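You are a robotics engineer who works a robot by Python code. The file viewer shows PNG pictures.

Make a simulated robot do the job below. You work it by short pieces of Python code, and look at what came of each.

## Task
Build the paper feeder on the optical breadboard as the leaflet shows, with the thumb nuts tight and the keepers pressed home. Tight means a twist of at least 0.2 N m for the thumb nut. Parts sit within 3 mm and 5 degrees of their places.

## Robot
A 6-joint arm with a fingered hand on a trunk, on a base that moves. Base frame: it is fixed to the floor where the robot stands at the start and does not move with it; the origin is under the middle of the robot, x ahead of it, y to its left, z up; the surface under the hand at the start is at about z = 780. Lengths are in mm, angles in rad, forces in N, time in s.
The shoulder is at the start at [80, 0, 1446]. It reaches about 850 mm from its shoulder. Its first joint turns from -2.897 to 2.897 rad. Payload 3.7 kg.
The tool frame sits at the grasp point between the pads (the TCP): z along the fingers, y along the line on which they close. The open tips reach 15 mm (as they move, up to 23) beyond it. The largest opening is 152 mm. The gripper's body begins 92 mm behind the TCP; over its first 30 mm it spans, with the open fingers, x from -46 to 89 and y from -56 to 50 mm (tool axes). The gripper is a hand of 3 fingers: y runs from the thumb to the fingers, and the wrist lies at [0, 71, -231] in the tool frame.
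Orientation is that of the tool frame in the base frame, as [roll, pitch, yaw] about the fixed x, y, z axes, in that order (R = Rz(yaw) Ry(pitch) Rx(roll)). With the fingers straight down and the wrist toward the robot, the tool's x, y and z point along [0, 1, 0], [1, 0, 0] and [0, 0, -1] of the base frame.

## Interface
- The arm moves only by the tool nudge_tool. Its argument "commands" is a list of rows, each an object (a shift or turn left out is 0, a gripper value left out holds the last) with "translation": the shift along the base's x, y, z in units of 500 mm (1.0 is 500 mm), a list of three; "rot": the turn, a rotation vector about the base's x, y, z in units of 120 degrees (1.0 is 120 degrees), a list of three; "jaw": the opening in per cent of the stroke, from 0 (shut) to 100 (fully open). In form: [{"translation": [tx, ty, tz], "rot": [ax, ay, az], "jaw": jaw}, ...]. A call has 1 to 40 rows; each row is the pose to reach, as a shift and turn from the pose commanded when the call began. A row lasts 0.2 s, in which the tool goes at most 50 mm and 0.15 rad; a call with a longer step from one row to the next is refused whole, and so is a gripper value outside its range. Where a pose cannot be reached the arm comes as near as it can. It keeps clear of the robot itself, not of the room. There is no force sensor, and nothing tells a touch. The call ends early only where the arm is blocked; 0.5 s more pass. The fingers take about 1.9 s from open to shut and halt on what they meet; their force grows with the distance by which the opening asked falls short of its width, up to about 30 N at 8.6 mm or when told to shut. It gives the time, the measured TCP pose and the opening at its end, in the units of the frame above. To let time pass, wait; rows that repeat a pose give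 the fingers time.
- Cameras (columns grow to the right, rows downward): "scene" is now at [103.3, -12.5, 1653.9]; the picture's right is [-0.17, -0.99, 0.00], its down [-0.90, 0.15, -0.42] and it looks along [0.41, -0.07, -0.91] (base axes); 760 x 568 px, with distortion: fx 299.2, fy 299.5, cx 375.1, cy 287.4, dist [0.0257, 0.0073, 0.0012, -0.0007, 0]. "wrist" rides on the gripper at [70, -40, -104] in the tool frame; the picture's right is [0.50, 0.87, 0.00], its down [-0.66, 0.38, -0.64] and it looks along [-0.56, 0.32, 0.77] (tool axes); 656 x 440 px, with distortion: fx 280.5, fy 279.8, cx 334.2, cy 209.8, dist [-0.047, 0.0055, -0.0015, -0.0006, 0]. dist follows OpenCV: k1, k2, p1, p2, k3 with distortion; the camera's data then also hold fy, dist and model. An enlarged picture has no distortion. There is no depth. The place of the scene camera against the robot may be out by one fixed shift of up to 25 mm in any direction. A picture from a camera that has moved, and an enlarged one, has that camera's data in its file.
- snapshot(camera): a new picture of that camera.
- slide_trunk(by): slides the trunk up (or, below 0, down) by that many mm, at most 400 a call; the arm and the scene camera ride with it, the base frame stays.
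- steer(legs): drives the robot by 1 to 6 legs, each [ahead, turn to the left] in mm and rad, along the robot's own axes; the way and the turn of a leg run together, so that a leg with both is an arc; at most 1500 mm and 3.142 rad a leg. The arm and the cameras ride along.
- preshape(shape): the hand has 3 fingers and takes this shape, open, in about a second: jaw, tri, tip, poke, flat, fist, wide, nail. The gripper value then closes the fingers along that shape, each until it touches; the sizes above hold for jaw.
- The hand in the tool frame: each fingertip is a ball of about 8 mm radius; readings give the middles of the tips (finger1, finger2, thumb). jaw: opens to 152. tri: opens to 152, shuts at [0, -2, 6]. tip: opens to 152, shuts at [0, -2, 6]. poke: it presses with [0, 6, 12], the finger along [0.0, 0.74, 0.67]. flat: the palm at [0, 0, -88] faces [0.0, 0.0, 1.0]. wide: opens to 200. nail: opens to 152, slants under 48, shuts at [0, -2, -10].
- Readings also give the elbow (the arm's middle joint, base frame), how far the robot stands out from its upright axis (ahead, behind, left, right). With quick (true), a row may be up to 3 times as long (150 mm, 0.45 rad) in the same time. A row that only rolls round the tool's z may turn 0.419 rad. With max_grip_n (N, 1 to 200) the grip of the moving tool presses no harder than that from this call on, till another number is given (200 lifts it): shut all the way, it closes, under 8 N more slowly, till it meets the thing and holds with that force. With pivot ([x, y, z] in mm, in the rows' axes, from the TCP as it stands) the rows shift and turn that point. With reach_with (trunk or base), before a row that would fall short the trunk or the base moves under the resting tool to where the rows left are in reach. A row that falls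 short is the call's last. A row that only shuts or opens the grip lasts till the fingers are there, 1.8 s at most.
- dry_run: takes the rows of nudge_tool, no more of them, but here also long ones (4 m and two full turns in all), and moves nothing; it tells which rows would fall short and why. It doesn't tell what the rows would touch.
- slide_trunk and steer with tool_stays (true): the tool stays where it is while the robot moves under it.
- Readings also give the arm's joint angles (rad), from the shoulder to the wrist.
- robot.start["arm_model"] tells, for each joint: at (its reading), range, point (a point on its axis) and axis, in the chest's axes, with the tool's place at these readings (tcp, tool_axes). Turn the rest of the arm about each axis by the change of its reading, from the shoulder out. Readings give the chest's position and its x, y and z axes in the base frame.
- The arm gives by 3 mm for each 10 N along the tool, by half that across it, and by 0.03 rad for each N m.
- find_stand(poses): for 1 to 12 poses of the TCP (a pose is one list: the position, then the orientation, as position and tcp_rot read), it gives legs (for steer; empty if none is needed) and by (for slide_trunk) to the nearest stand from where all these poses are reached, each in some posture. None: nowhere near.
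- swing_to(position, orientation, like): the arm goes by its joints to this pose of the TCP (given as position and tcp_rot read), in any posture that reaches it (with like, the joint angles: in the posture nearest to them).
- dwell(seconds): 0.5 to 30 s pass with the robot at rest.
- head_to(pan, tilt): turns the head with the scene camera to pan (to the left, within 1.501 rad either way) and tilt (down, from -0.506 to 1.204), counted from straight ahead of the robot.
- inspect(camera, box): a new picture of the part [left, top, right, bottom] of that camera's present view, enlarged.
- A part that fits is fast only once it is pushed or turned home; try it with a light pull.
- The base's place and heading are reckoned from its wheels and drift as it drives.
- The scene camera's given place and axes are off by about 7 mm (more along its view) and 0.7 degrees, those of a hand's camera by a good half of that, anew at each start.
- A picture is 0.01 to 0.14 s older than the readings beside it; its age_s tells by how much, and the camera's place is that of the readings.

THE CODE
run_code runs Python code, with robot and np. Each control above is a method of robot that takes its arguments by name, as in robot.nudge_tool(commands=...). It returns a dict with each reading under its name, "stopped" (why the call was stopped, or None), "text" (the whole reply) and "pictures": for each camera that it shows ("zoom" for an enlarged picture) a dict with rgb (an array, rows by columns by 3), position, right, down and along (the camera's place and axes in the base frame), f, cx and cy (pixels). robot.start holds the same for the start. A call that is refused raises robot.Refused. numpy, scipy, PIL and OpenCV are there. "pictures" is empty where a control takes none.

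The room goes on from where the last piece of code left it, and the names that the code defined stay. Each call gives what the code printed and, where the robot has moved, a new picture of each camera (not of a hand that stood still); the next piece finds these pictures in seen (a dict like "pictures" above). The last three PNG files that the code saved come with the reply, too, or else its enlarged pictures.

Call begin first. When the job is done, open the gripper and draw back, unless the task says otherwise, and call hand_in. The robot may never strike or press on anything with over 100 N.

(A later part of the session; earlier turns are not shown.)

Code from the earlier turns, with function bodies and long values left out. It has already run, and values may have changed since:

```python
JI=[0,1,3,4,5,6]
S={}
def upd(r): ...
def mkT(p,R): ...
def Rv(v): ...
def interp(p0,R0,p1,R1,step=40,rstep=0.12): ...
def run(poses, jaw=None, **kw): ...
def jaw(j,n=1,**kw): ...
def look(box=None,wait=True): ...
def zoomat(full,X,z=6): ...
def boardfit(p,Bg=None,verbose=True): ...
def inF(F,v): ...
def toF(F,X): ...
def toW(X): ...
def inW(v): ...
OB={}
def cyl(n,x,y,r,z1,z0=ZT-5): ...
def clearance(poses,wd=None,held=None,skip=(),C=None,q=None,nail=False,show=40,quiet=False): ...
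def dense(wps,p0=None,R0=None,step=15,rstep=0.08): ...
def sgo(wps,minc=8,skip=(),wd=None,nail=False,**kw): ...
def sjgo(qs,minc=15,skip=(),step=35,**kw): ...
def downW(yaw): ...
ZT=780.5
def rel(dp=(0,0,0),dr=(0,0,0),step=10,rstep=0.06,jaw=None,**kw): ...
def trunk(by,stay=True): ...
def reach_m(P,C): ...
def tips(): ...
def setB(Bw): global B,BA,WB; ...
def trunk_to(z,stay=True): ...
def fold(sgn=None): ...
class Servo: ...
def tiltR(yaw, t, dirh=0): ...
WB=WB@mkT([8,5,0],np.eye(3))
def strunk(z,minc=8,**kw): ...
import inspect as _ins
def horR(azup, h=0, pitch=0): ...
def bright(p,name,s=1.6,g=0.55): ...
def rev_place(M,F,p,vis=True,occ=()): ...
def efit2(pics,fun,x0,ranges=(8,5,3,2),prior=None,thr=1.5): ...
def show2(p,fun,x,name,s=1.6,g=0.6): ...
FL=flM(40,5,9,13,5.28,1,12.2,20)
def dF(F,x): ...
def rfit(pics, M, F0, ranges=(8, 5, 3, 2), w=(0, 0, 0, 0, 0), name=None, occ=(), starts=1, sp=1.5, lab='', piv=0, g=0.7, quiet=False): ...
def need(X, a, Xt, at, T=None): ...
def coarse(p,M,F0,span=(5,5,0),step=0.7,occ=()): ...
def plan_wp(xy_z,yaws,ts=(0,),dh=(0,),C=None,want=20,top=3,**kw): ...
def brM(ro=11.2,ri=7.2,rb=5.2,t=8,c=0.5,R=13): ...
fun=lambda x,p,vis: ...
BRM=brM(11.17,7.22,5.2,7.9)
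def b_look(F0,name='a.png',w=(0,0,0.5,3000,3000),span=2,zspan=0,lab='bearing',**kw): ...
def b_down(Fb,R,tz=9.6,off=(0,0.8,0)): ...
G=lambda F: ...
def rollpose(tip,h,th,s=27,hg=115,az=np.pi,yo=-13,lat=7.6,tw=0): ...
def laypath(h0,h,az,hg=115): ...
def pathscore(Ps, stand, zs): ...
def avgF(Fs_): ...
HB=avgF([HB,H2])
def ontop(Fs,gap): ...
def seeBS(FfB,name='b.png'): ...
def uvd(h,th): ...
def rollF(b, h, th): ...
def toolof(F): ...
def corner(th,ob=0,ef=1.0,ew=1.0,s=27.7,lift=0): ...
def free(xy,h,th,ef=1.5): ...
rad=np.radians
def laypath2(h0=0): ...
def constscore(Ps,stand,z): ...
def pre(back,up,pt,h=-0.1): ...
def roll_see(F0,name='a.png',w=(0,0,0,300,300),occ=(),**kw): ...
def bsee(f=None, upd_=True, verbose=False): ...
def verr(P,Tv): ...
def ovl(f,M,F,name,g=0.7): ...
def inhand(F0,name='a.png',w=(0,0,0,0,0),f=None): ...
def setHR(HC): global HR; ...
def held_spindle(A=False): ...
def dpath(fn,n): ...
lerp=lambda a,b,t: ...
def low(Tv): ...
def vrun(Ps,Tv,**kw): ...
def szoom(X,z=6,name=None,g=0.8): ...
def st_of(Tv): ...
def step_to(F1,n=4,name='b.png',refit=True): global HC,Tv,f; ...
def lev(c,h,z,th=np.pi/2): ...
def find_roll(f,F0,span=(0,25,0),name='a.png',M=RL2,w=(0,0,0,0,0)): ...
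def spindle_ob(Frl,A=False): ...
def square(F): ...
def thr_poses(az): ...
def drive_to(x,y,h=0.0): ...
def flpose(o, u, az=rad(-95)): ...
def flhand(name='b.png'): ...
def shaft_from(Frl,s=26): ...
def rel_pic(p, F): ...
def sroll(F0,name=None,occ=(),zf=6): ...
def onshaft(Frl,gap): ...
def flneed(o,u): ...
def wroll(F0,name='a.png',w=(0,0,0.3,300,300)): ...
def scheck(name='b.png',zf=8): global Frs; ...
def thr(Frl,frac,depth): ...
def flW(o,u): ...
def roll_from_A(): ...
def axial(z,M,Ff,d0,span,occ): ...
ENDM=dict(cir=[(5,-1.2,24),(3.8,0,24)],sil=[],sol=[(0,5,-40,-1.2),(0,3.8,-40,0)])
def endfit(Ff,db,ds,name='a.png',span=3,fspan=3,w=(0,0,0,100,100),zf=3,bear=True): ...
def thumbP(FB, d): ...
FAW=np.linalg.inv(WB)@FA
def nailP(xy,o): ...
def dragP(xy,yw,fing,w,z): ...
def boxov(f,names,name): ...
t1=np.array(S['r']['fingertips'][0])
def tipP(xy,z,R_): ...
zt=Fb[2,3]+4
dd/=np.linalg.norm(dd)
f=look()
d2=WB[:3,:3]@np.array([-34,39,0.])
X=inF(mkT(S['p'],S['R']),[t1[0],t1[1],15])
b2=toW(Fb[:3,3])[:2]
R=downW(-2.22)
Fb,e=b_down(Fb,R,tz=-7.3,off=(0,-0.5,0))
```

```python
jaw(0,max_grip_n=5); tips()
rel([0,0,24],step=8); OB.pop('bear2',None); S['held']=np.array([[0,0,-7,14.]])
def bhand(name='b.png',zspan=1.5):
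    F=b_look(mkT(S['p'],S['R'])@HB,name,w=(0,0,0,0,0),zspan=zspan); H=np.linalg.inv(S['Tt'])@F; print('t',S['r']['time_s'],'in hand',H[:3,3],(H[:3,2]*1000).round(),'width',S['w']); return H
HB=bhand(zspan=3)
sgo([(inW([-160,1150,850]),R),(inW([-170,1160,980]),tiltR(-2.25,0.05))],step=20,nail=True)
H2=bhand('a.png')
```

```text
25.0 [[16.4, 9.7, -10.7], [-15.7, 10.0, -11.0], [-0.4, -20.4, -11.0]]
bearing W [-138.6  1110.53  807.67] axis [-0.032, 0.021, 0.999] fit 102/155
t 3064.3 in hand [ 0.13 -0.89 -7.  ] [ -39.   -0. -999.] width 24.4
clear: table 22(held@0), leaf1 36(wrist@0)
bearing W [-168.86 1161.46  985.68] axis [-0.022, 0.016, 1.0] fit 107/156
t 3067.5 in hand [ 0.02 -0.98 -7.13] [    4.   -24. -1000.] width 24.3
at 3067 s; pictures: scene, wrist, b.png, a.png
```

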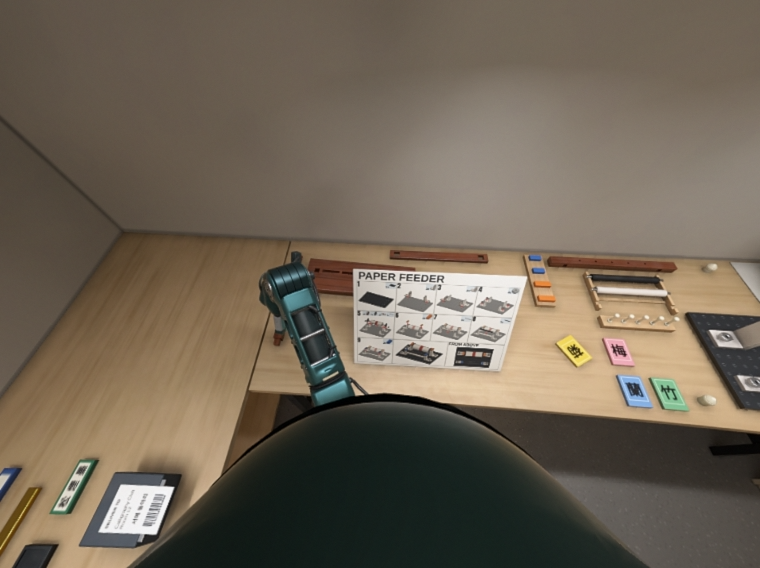

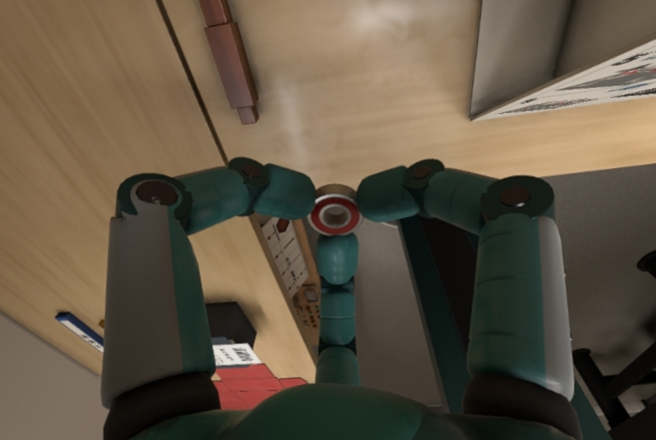

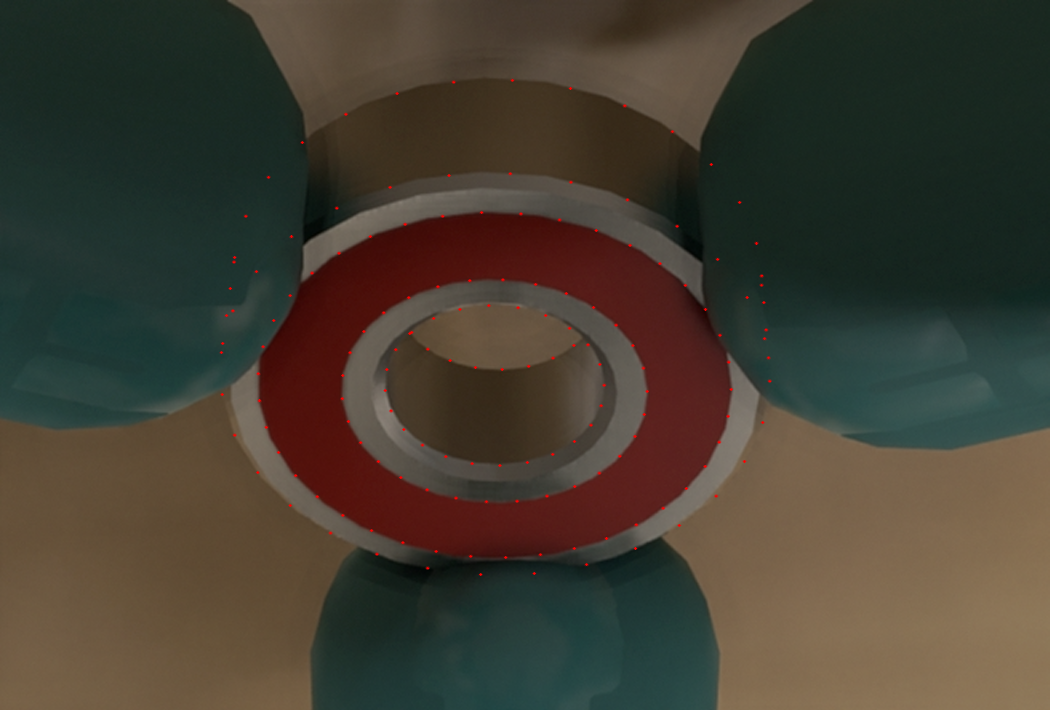

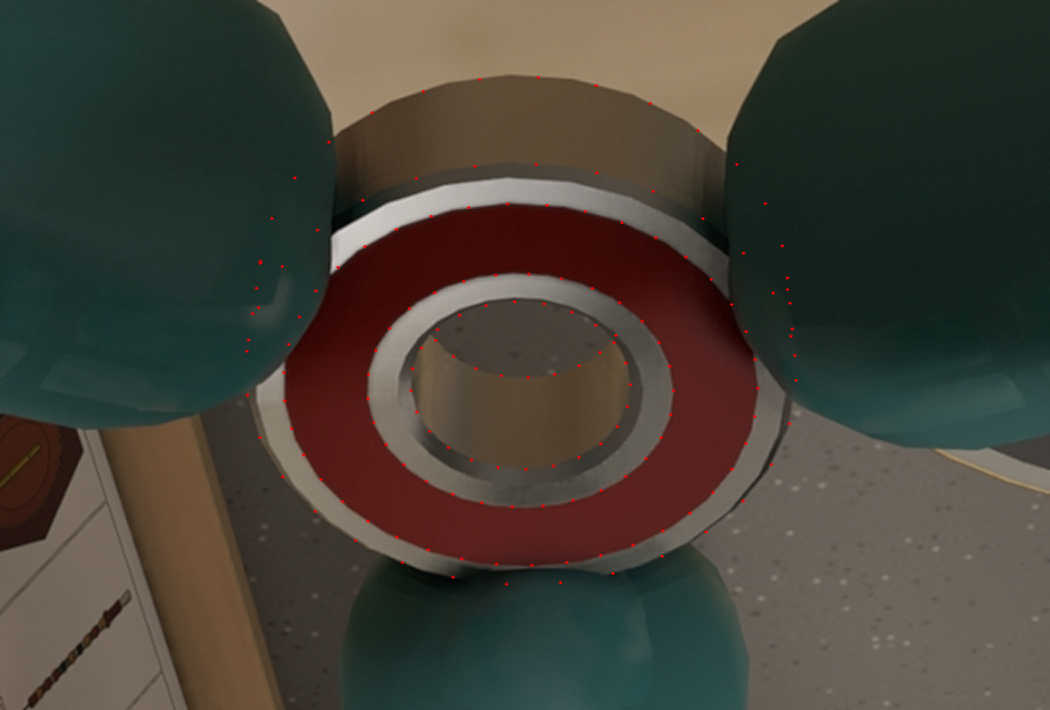

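```python
trunk_to(1476,False)
sgo([(inW([-215,1080,1090]),tiltR(-2.1,0.2))],step=25,nail=True); fold()
H2=bhand('b.png')
drive_to(-600,280)
H2=bhand('a.png')
```

```text
clear: 
clear: 
bearing W [-241.13  950.56 1094.53] axis [-0.238, -0.001, 0.971] fit 94/156
t 3072.5 in hand [ 0.28 -1.01 -6.95] [   -4.   -13. -1000.] width 24.3
reloc: 548 of 2136, turn 0.0096, shift [16.64 30.93] at [-59. 174.] spread [146. 507.]
base [-610.85  285.86   -0.04]
bearing W [-234.23  271.42 1093.72] axis [-0.213, 0.039, 0.976] fit 94/156
t 3087.3 in hand [ 0.56 -1.24 -6.62] [   8.  -39. -999.] width 24.5
at 3087 s; pictures: scene, wrist, b.png, a.png
```

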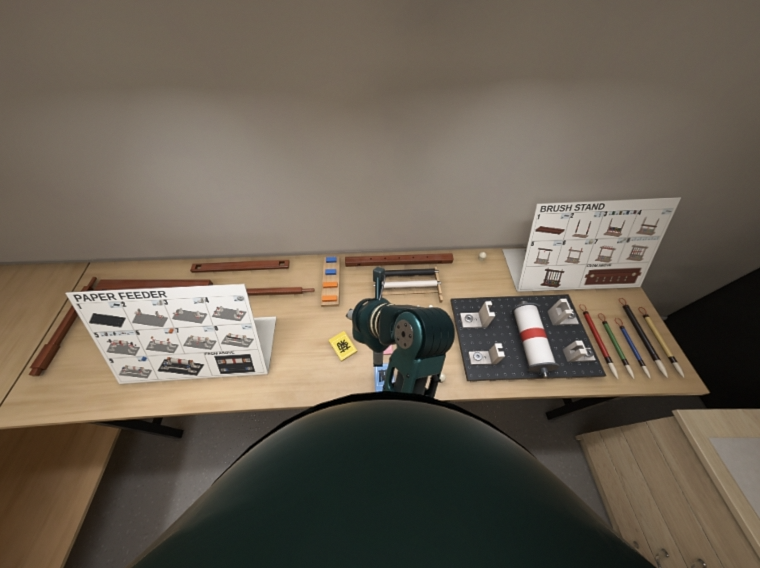

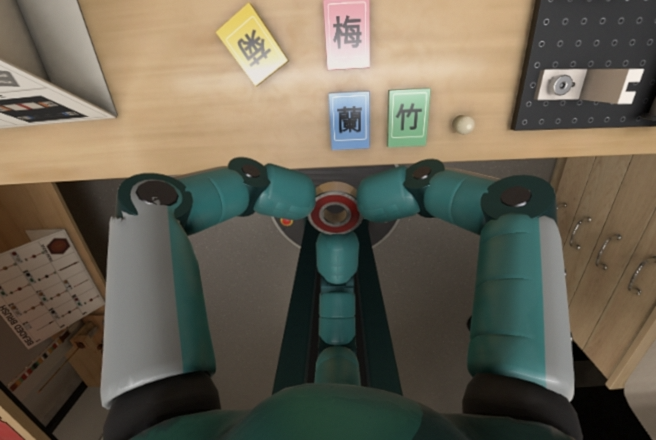

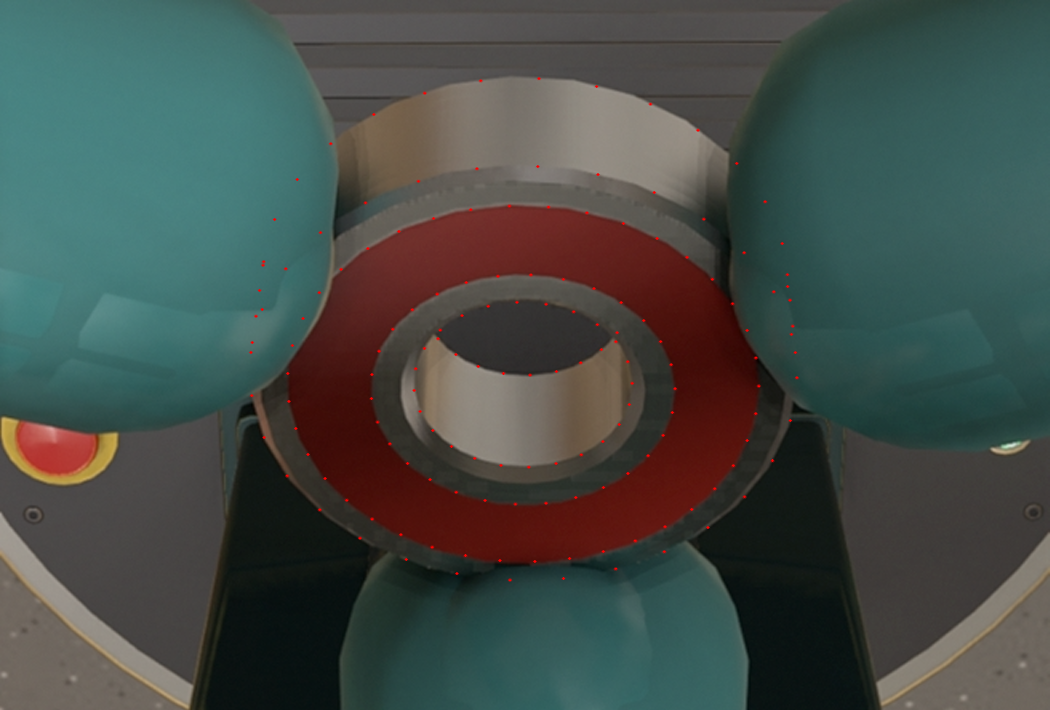

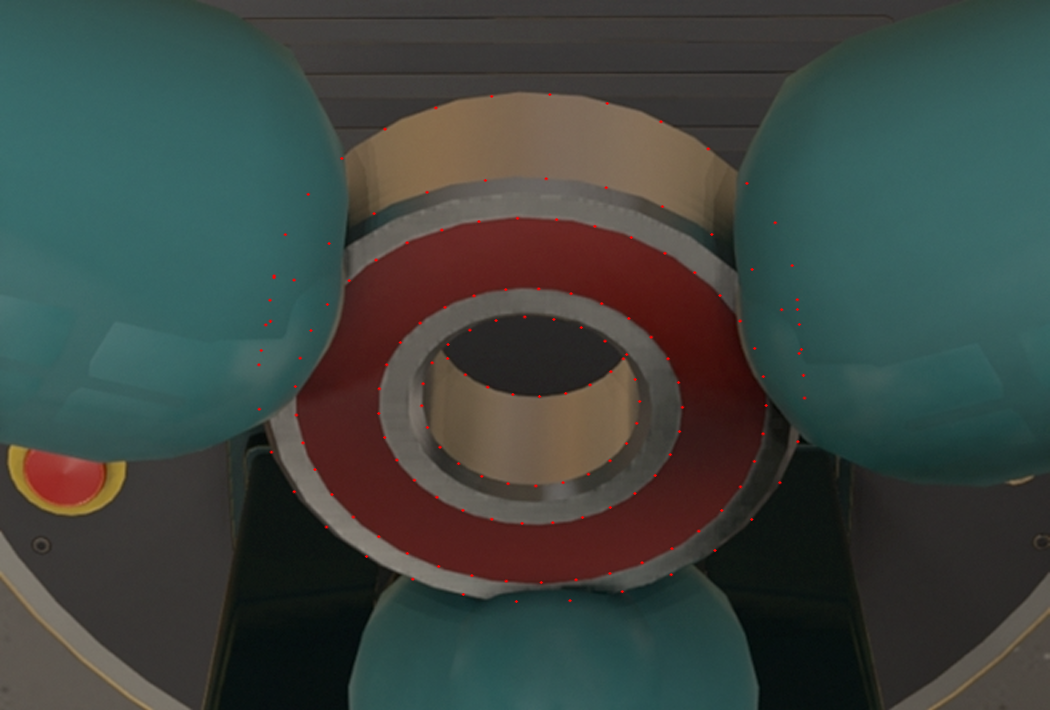

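```python
HB=H2.copy(); HB[:3,:3]=Rv(np.cross(HB[:3,2],[0,0,-1.]))@HB[:3,:3]
FA=WB@FAW
def bpose(FA,d,az=rad(-92)):
    a=-(WB[:3,:3].T@FA[:3,2]); R_=horR(az,np.arctan2(a[1],a[0]),0); return (inF(FA,[0,0,d])-R_@HB[:3,3],R_)
C1=S['C'].copy(); C1[2,3]=1002
print([round(float(reach_m(bpose(FA,d),C1)[0]),2) for d in (110,60,22)]); clearance([bpose(FA,d) for d in (110,60,22)],C=C1,nail=True)
m,qpre=reach_m(bpose(FA,110),C1)
sjgo([qpre],step=35); trunk(-350,False); r=upd(robot.head_to(pan=-0.9,tilt=0.65))
f=look(); Bw=boardfit(f); H2=bhand('b.png'); bright(f,'a.png')
```

```text
[0.6, 0.63, 0.64]
clear: shaft -5(f10@2), table 10(f12@2), board 11(f21@2), flA 12(f20@2), roll 19(f20@2)
clear: 
board: n 38 rms 0.09 shift [-1.04 -2.16 -1.  ] rot [-0.03 -0.92 -1.37]
bearing W [-350.7  -190.59  959.46] axis [-1.0, 0.024, -0.008] fit 29/155
t 3101.2 in hand [ 1.7  -1.69 -3.72] [   25.     5. -1000.] width 21.2
at 3101 s; pictures: scene, wrist, b.png, a.png
```

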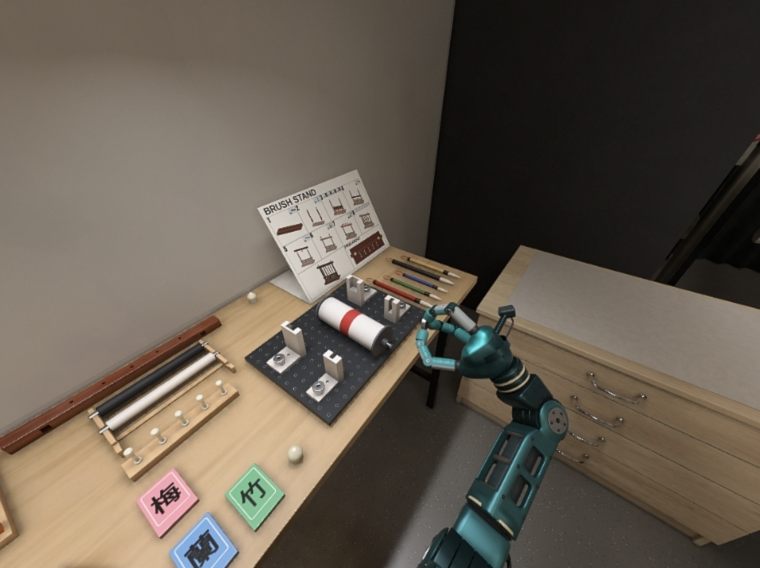

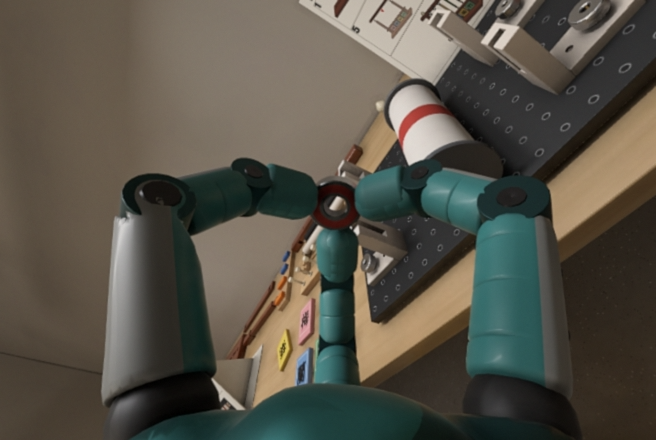

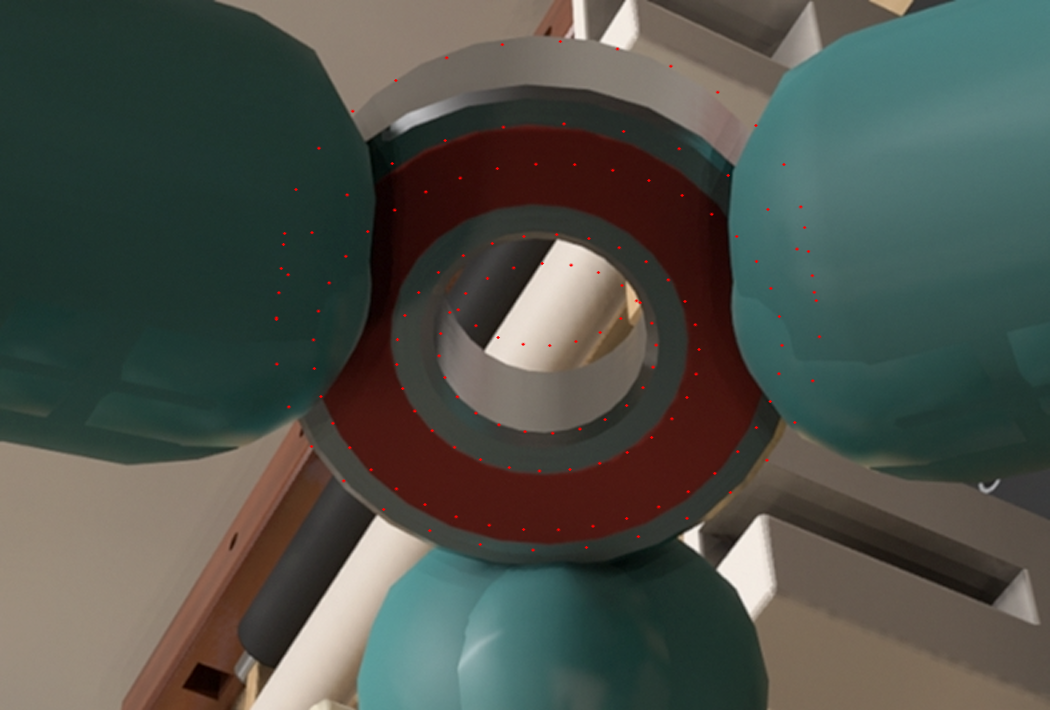

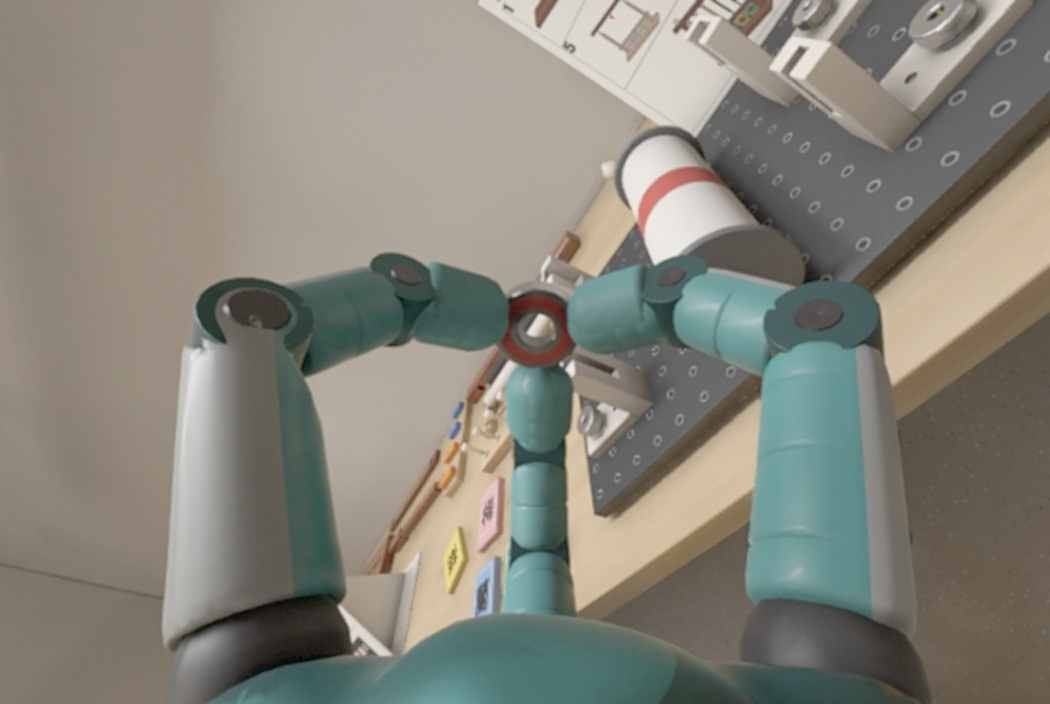

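```python
z=S['ps'][0]; best=[]
for rx in (-0.3,-0.15,0,0.15):
  for ry in (0,0.15,0.3):
    F0=z['Tt']@mkT([0.3,-1,-4.5],Rv(np.array([rx,ry,0]))@HB[:3,:3]); F1=coarse(z,BRM,F0,(2,2,0),0.5)
    fun=lambda x,p,vis: rev_place(BRM,dF(F1,x),p,vis,())
    x,sd,s,n=efit2([z],fun,np.zeros(5),(10,6,3,2),prior=lambda x: np.tile(x*1e-3,4)); best.append((s,dF(F1,x)))
best.sort(key=lambda a:-a[0])
for s,F in best[:3]: H=np.linalg.inv(z['Tt'])@F; print(round(s),H[:3,3],H[:3,2])
ovl(z,BRM,best[0][1],'a.png',g=0.9); print(S['r']['fingertips'],toW(S['p']),S['q'][JI],S['C'][2,3])
```

```text
96 [ 0.11 -0.93 -1.69] [ 0.18 -0.17 -0.97]
32 [ 0.86 -1.46 -2.61] [ 0.07  0.03 -1.  ]
30 [ 0.97 -1.12 -2.95] [ 0.05  0.15 -0.99]
[[16.1, 9.7, -10.0], [-14.7, 8.7, -10.2], [0.0, -20.2, -10.3]] [-345.79 -188.39  958.3 ] [ 1.63  0.52  1.33  2.25 -1.41  1.85] 1126.7
at 3101 s; pictures: a.png
```

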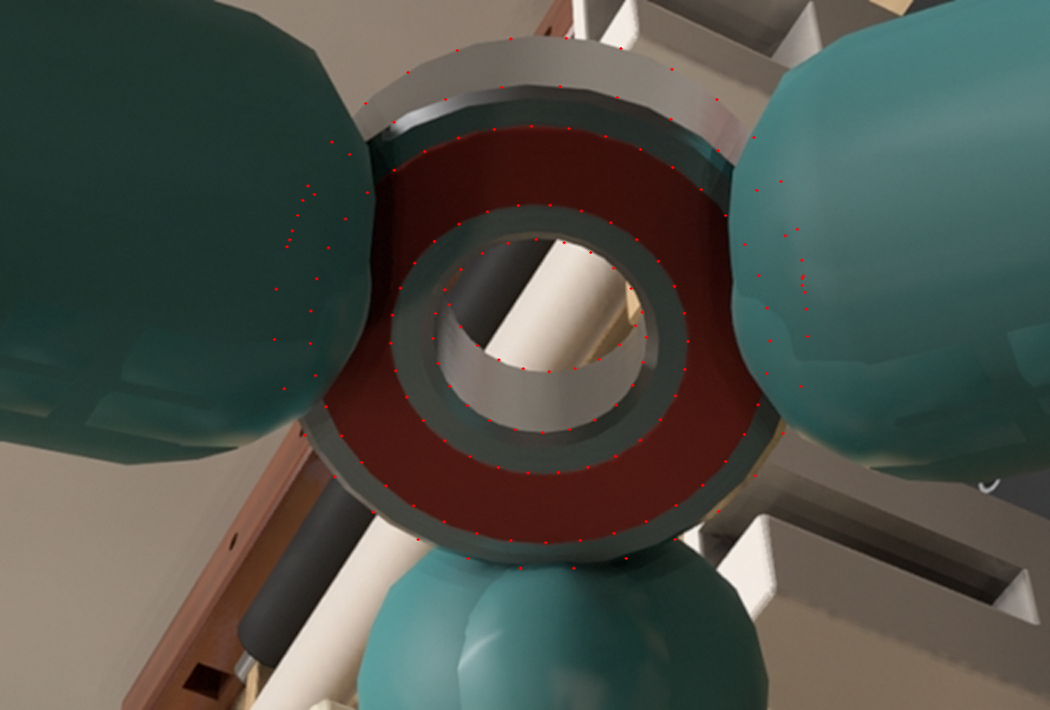

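```python
HB=np.linalg.inv(z['Tt'])@best[0][1]; setB(Bw); FA=WB@FAW; Tnow=f['Tt']
def bpose2(FA,d,az):
    a=-FA[:3,2]; aw=WB[:3,:3].T@a; R_=horR(az,np.arctan2(aw[1],aw[0]),0); b=-R_@HB[:3,2]; k=np.cross(b,a); R_=Rv(k/np.linalg.norm(k)*np.arcsin(np.linalg.norm(k)))@R_
    return (inF(FA,[0,0,d])-R_@HB[:3,3],R_)
for az in (-80,-92,-100,-110):
    for zt_ in (1126.7,1080,1040):
        C=S['C'].copy(); C[2,3]=zt_; Ps=[bpose2(FA,d,rad(az)) for d in (42,30,22)]
        print(az,zt_,[round(float(reach_m(P,C)[0]),2) for P in Ps],reach_m(Ps[0],C)[1][JI].round(2) if reach_m(Ps[0],C)[1] is not None else None,end=' '); clearance(Ps,C=C,nail=True,wd=22,skip=('shaft',),show=20)
print(toW(inF(FA,[0,0,28.2])),FAW[:3,3])
```

```text
-80 1126.7 [0.15, 0.12, 0.09] [ 1.45  0.62  0.5   2.43 -1.84  0.94] clear: table -4(f22@2), board 1(f21@2), flA 12(f20@2), roll 19(f20@2)
-80 1080 [0.4, 0.4, 0.4] [ 1.45  0.49  0.93  2.46 -1.61  1.14] clear: table -4(f22@2), board 1(f21@2), flA 12(f20@2), roll 19(f20@2)
-80 1040 [0.41, 0.41, 0.4] [ 1.45  0.46  1.14  2.45 -1.47  1.25] clear: table -4(f22@2), board 1(f21@2), flA 12(f20@2), roll 19(f20@2)
-92 1126.7 [0.38, 0.37, 0.36] [ 1.44  0.45  0.84  2.49 -1.55  1.18] clear: table 4(f12@2), board 7(f21@2), flA 12(f20@2), roll 19(f20@2)
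-92 1080 [0.39, 0.39, 0.38] [ 1.44  0.39  1.13  2.47 -1.37  1.32] clear: table 4(f12@2), board 7(f21@2), flA 12(f20@2), roll 19(f20@2)
-92 1040 [0.42, 0.41, 0.41] [ 1.44  0.38  1.3   2.44 -1.24  1.43] clear: table 4(f12@2), board 7(f21@2), flA 12(f20@2), roll 19(f20@2)
-100 1126.7 [0.37, 0.36, 0.35] [ 1.43  0.38  1.    2.49 -1.37  1.32] clear: table -2(f12@2), flA 12(f20@2), board 12(f21@2), roll 19(f20@2)
-100 1080 [0.41, 0.4, 0.39] [ 1.43  0.34  1.24  2.45 -1.21  1.45] clear: table -2(f12@2), flA 12(f20@2), board 12(f21@2), roll 19(f20@2)
-100 1040 [0.45, 0.45, 0.44] [ 1.43  0.33  1.4   2.41 -1.09  1.56] clear: table -2(f12@2), flA 12(f20@2), board 12(f21@2), roll 19(f20@2)
-110 1126.7 [0.4, 0.38, 0.37] [ 1.43  0.3   1.16  2.47 -1.16  1.48] clear: table -6(f12@2), flA 12(f20@2), board 12(f10@2), roll 19(f20@2)
-110 1080 [0.43, 0.44, 0.44] [ 1.43  0.28  1.37  2.4  -1.02  1.62] clear: table -6(f12@2), flA 12(f20@2), board 12(f10@2), roll 19(f20@2)
-110 1040 [0.43, 0.44, 0.44] [ 1.43  0.28  1.52  2.33 -0.91  1.75] clear: table -6(f12@2), flA 12(f20@2), board 12(f10@2), roll 19(f20@2)
[-271.   -191.3   836.59] [-242.82 -192.54  836.53]
at 3101 s; pictures: none, as the robot has not moved
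```

```python
FA[2,3]+=0.9
P1=bpose2(FA,42,rad(-92)); Ps=interp(Tnow[:3,3],Tnow[:3,:3],P1[0],P1[1],46,0.14); print(len(Ps))
vrun(Ps,Tnow)
def bquick(H0,name='a.png'):
    f=look(wait=False); z=zoomat(f,(f['Tt']@H0)[:3,3],6); best=[]
    for rx,ry,dz in [(0,0,0),(0.08,0,0),(-0.08,0,0),(0,0.08,0),(0,-0.08,0),(0,0,1.5),(0,0,-1.5),(-0.1,-0.1,-2),(0.1,0.1,1)]:
        F0=z['Tt']@mkT(H0[:3,3]+[0,0,dz],Rv(np.array([rx,ry,0]))@H0[:3,:3]); F1=coarse(z,BRM,F0,(1.5,1.5,0),0.5)
        x,sd,s,n=efit2([z],lambda x,p,vis: rev_place(BRM,dF(F1,x),p,vis,()),np.zeros(5),(8,5,3,2),prior=lambda x: np.tile(x*1e-3,4)); best.append((s,dF(F1,x)))
    s,F=max(best,key=lambda a:a[0]); H=np.linalg.inv(z['Tt'])@F
    if name: ovl(z,BRM,F,name,g=0.8)
    print('t',S['r']['time_s'],'score',round(s),'in hand',H[:3,3],H[:3,2].round(3).tolist()); return H,f
HB2,f=bquick(HB); bright(f,'b.png')
```

```text
3
t 3102.5 score 83 in hand [ 0.26 -0.98 -1.63] [0.165, -0.155, -0.974]
at 3102 s; pictures: scene, wrist, a.png, b.png
```

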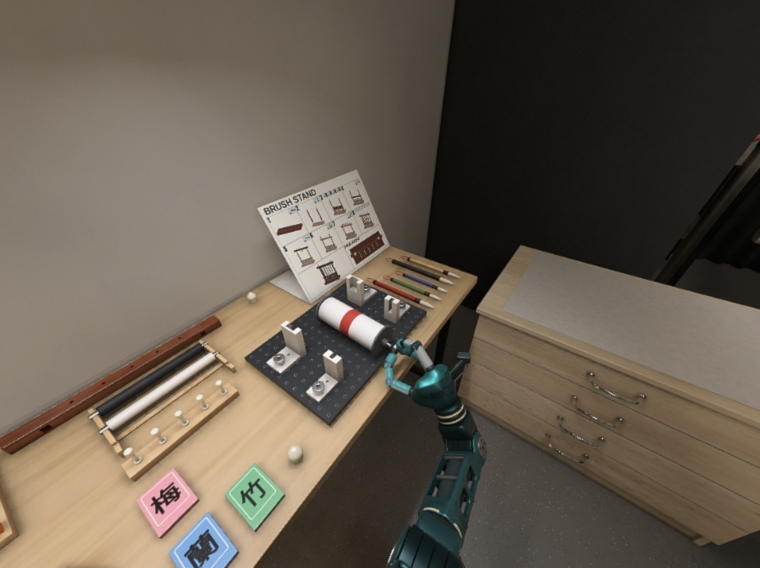

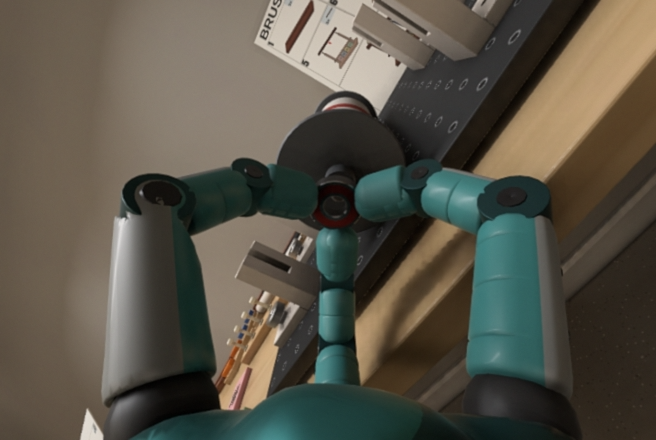

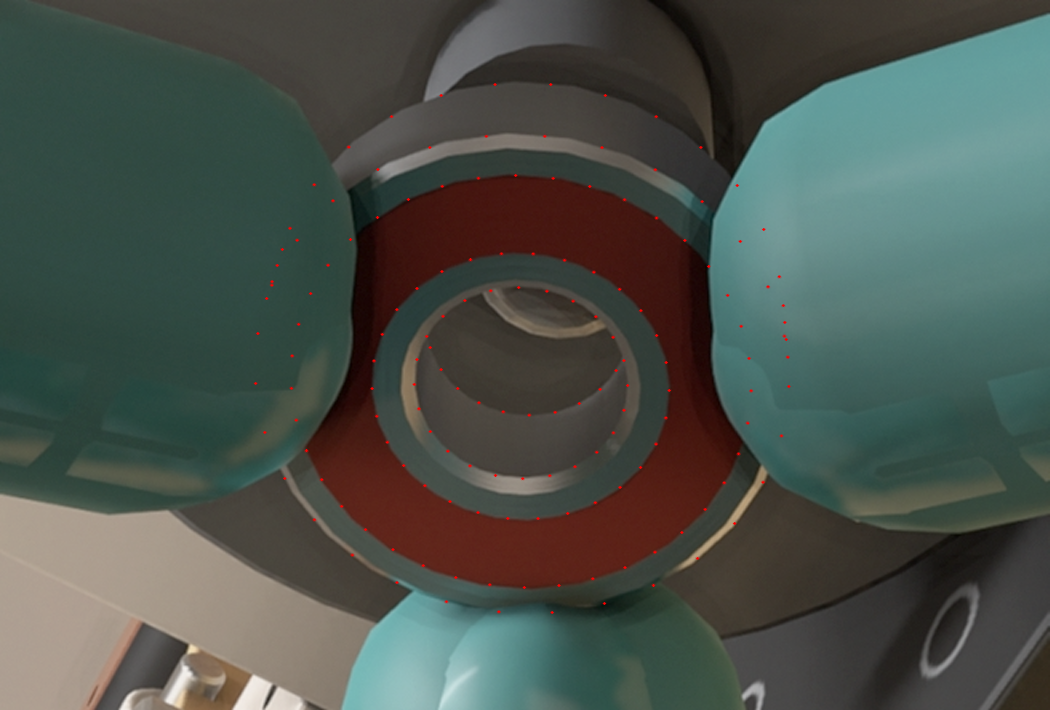

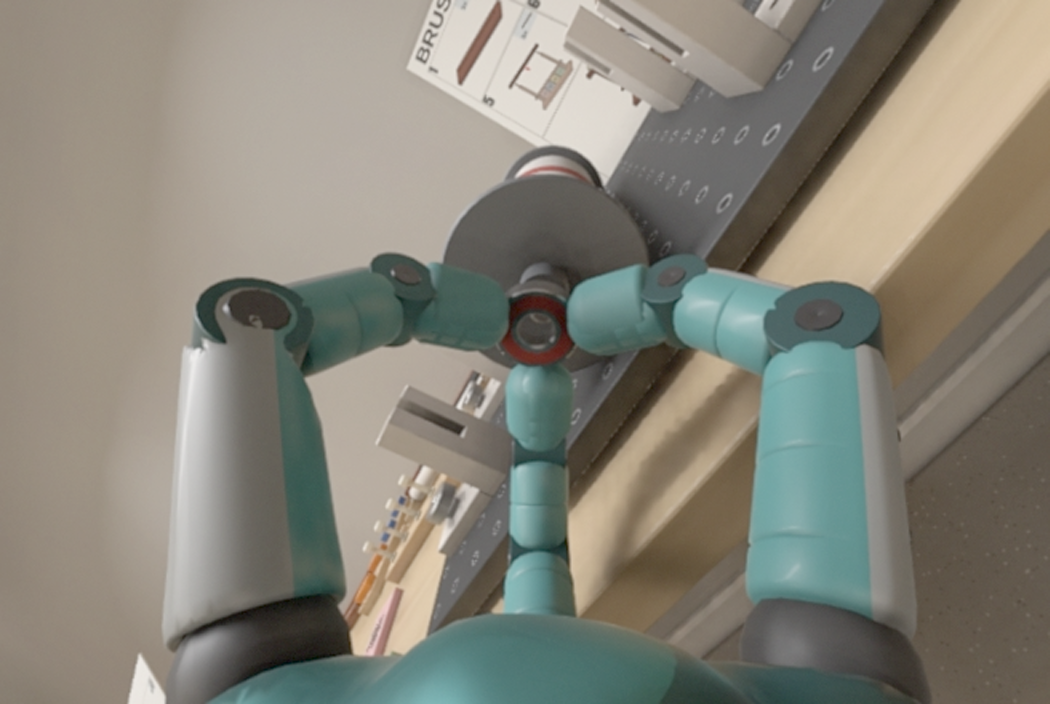

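```python
HB=HB2
def afit(FA,f,name='a.png',w=(0,0,0,300,300),span=3):
    Xb=f['Tt']@HB; occ=[(BRM,Xb)]; z1=zoomat(f,inF(FA,[0,0,10]),3.2)
    FA=square(rfit([z1],FL,coarse(z1,FL,FA,(span,span,span),0.6,occ=occ),ranges=(6,3,2),w=w,lab='flange A',starts=4,sp=0.5,occ=occ,name=name))
    return FA
def bshow(FA,f,ds,name='b.png'):
    z=zoomat(f,(f['Tt']@HB)[:3,3],6); Xb=z['Tt']@HB
    def fun(x,p,vis):
        parts=[rev_place(FL,FA,p,True,[(BRM,Xb)]),rev_place(ENDM,FA@mkT([0,0,ds],np.eye(3)),p,True,[(BRM,Xb)])]
        return tuple(np.concatenate([a[i] for a in parts]) for i in range(3))
    show2(z,fun,np.zeros(5),name,g=0.7)
FA=afit(FA,f); bshow(FA,f,28.2)
Xb=np.linalg.inv(FA)@f['Tt']@HB; print('bearing in flange frame',Xb[:3,3],Xb[:3,2]); print(FA[:3,:3].round(2))
zs=szoom(inF(FA,[0,0,25]),10,'c.png')
```

```text
flange A W [-242.17 -193.18  836.57] axis [-0.999, 0.044, 0.002] fit 81/178
bearing in flange frame [ 0.63  1.48 43.33] [-0.02 -0.01  1.  ]
[[-0.18  0.   -0.98]
 [-0.98 -0.    0.18]
 [ 0.    1.    0.  ]]
at 3102 s; pictures: a.png, b.png, c.png
```

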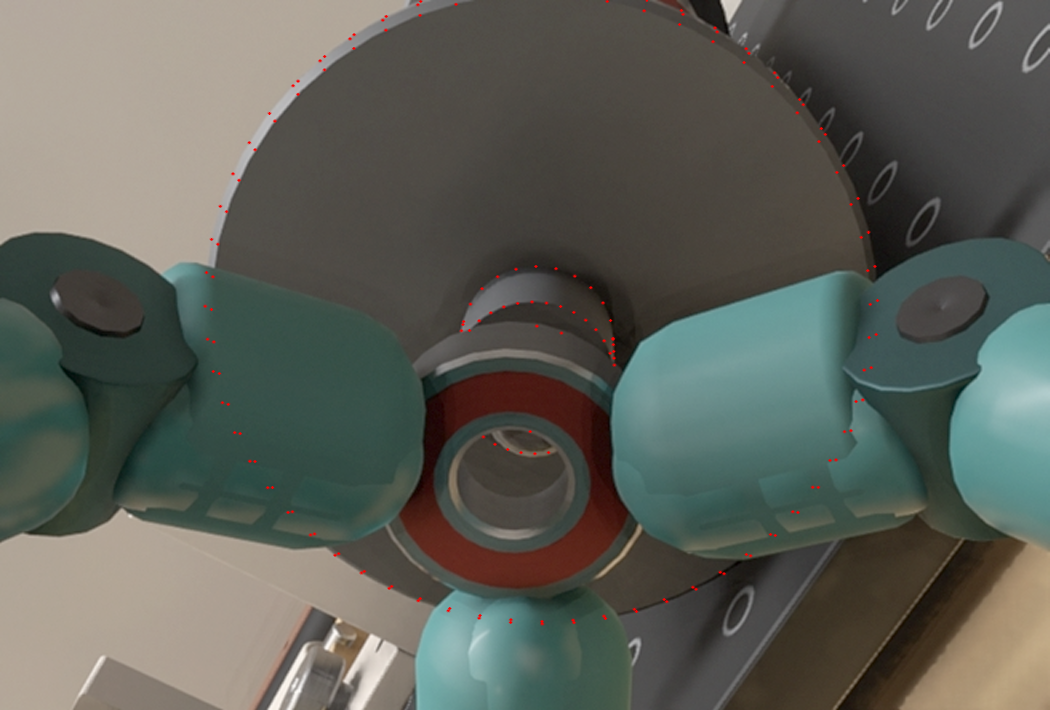

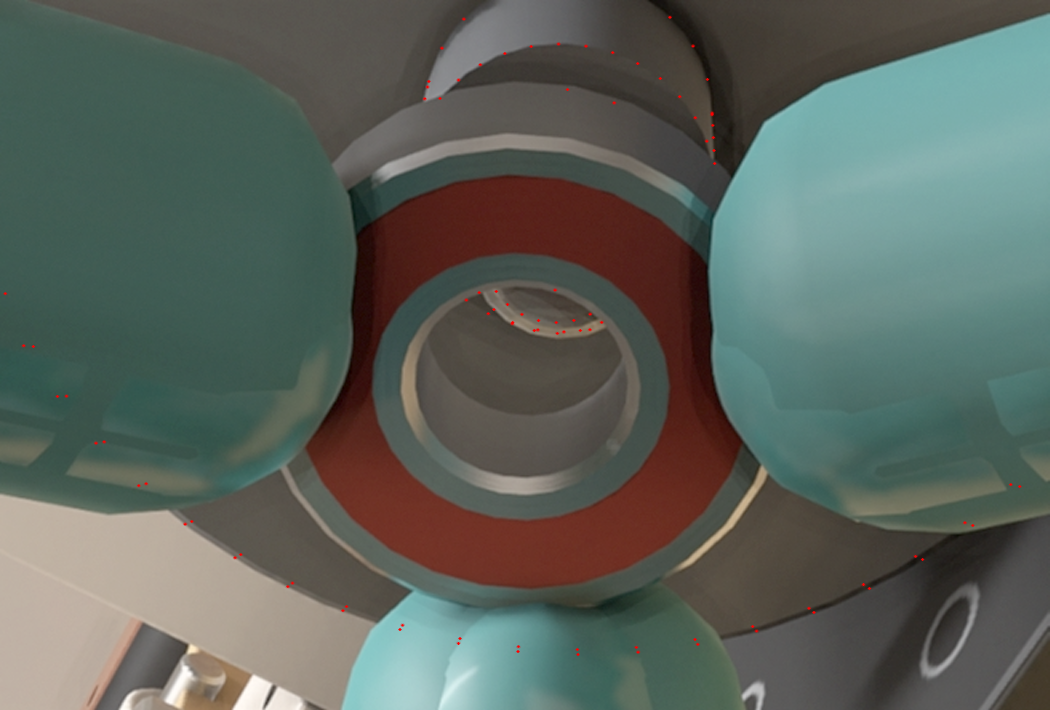

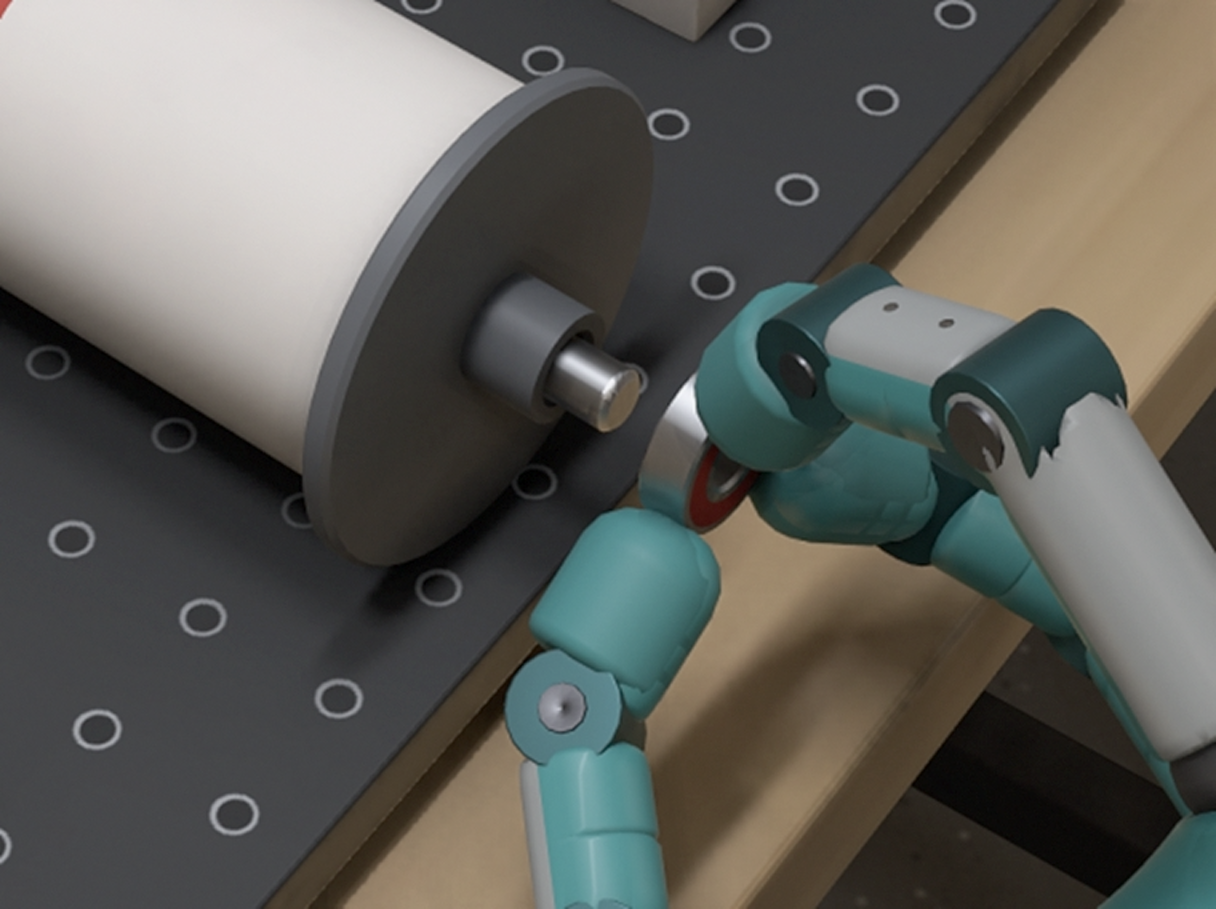

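```python
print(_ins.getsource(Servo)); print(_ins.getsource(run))
H,f=bquick(HB,'a.png'); print(HB[:3,3],HB[:3,2])
X=S['Tt']@H; print(toF(FA,X[:3,3]), FA[:3,:3].T@X[:3,2])
bshow(FA,f,28.2)
```

```text
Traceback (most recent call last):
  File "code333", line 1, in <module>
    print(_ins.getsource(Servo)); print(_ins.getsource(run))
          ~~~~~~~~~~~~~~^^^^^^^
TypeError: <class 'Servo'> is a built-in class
at 3102 s; pictures: none, as the robot has not moved
```

```python
H,f=bquick(HB,'a.png'); print(HB[:3,3],HB[:3,2])
X=S['Tt']@H; print(toF(FA,X[:3,3]), FA[:3,:3].T@X[:3,2])
bshow(FA,f,28.2)
```

```text
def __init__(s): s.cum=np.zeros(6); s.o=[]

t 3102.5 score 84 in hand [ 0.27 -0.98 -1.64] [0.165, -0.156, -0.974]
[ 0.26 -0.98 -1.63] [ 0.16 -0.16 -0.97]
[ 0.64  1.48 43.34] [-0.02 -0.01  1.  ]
at 3102 s; pictures: a.png, b.png
```

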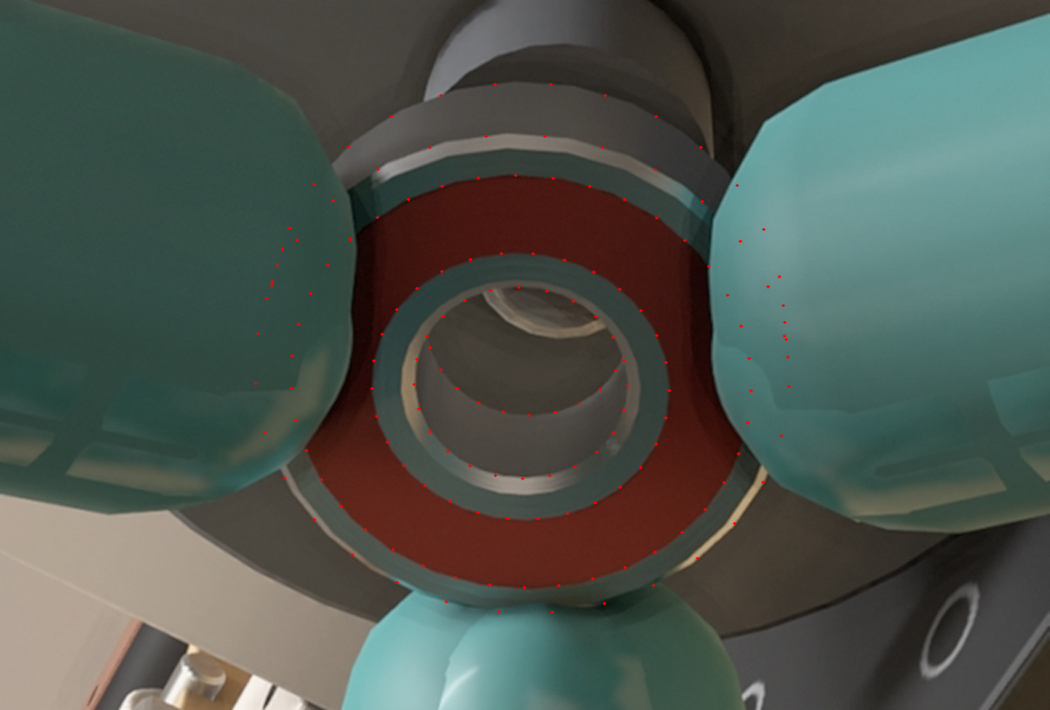

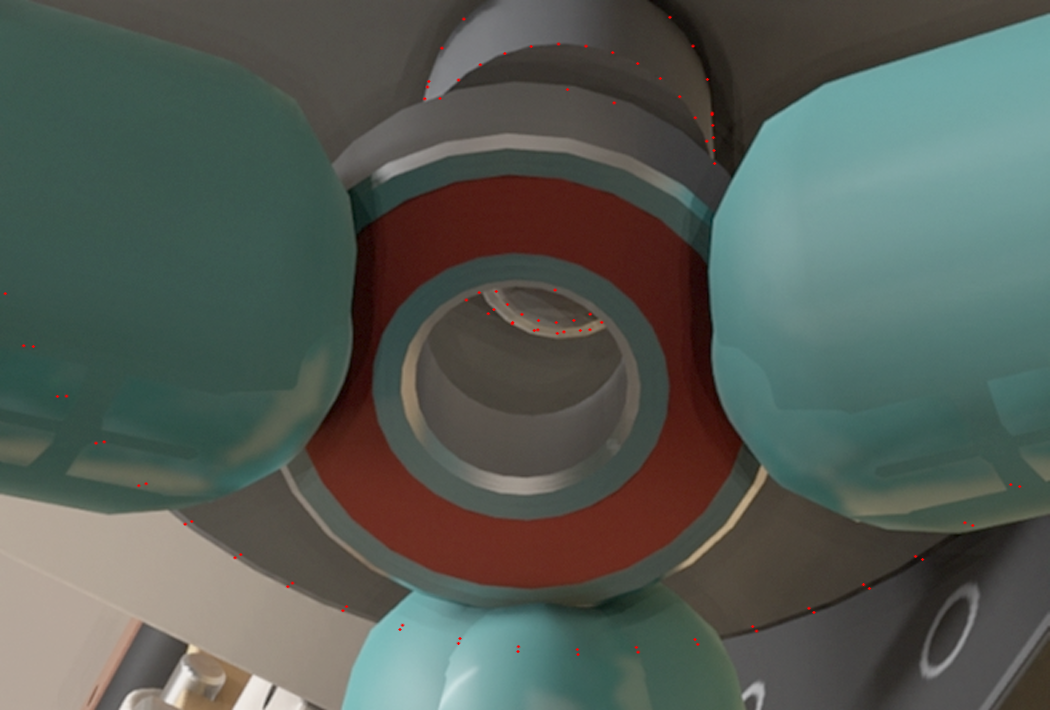

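```python
HB=H; X=S['Tt']@HB
dp,dr=need(X[:3,3],X[:3,2],inF(FA,[0,-0.3,34.2]),FA[:3,2]); print(dp,dr)
rel(dp,dr,step=5)
HB,f=bquick(HB,'a.png'); FA=afit(FA,f,name=None,span=2); X=S['Tt']@HB; print(toF(FA,X[:3,3]), FA[:3,:3].T@X[:3,2]); bshow(FA,f,28.2)
```

```text
[ 9.11 -0.95 -1.81] [0.   0.01 0.02]
t 3103.4 score 82 in hand [ 0.26 -0.97 -1.71] [0.172, -0.158, -0.972]
flange A W [-243.22 -193.08  836.11] axis [-0.999, 0.045, 0.002] fit 79/180
[-0.36 -0.73 34.47] [ 0.01 -0.    1.  ]
at 3103 s; pictures: scene, wrist, a.png, b.png
```

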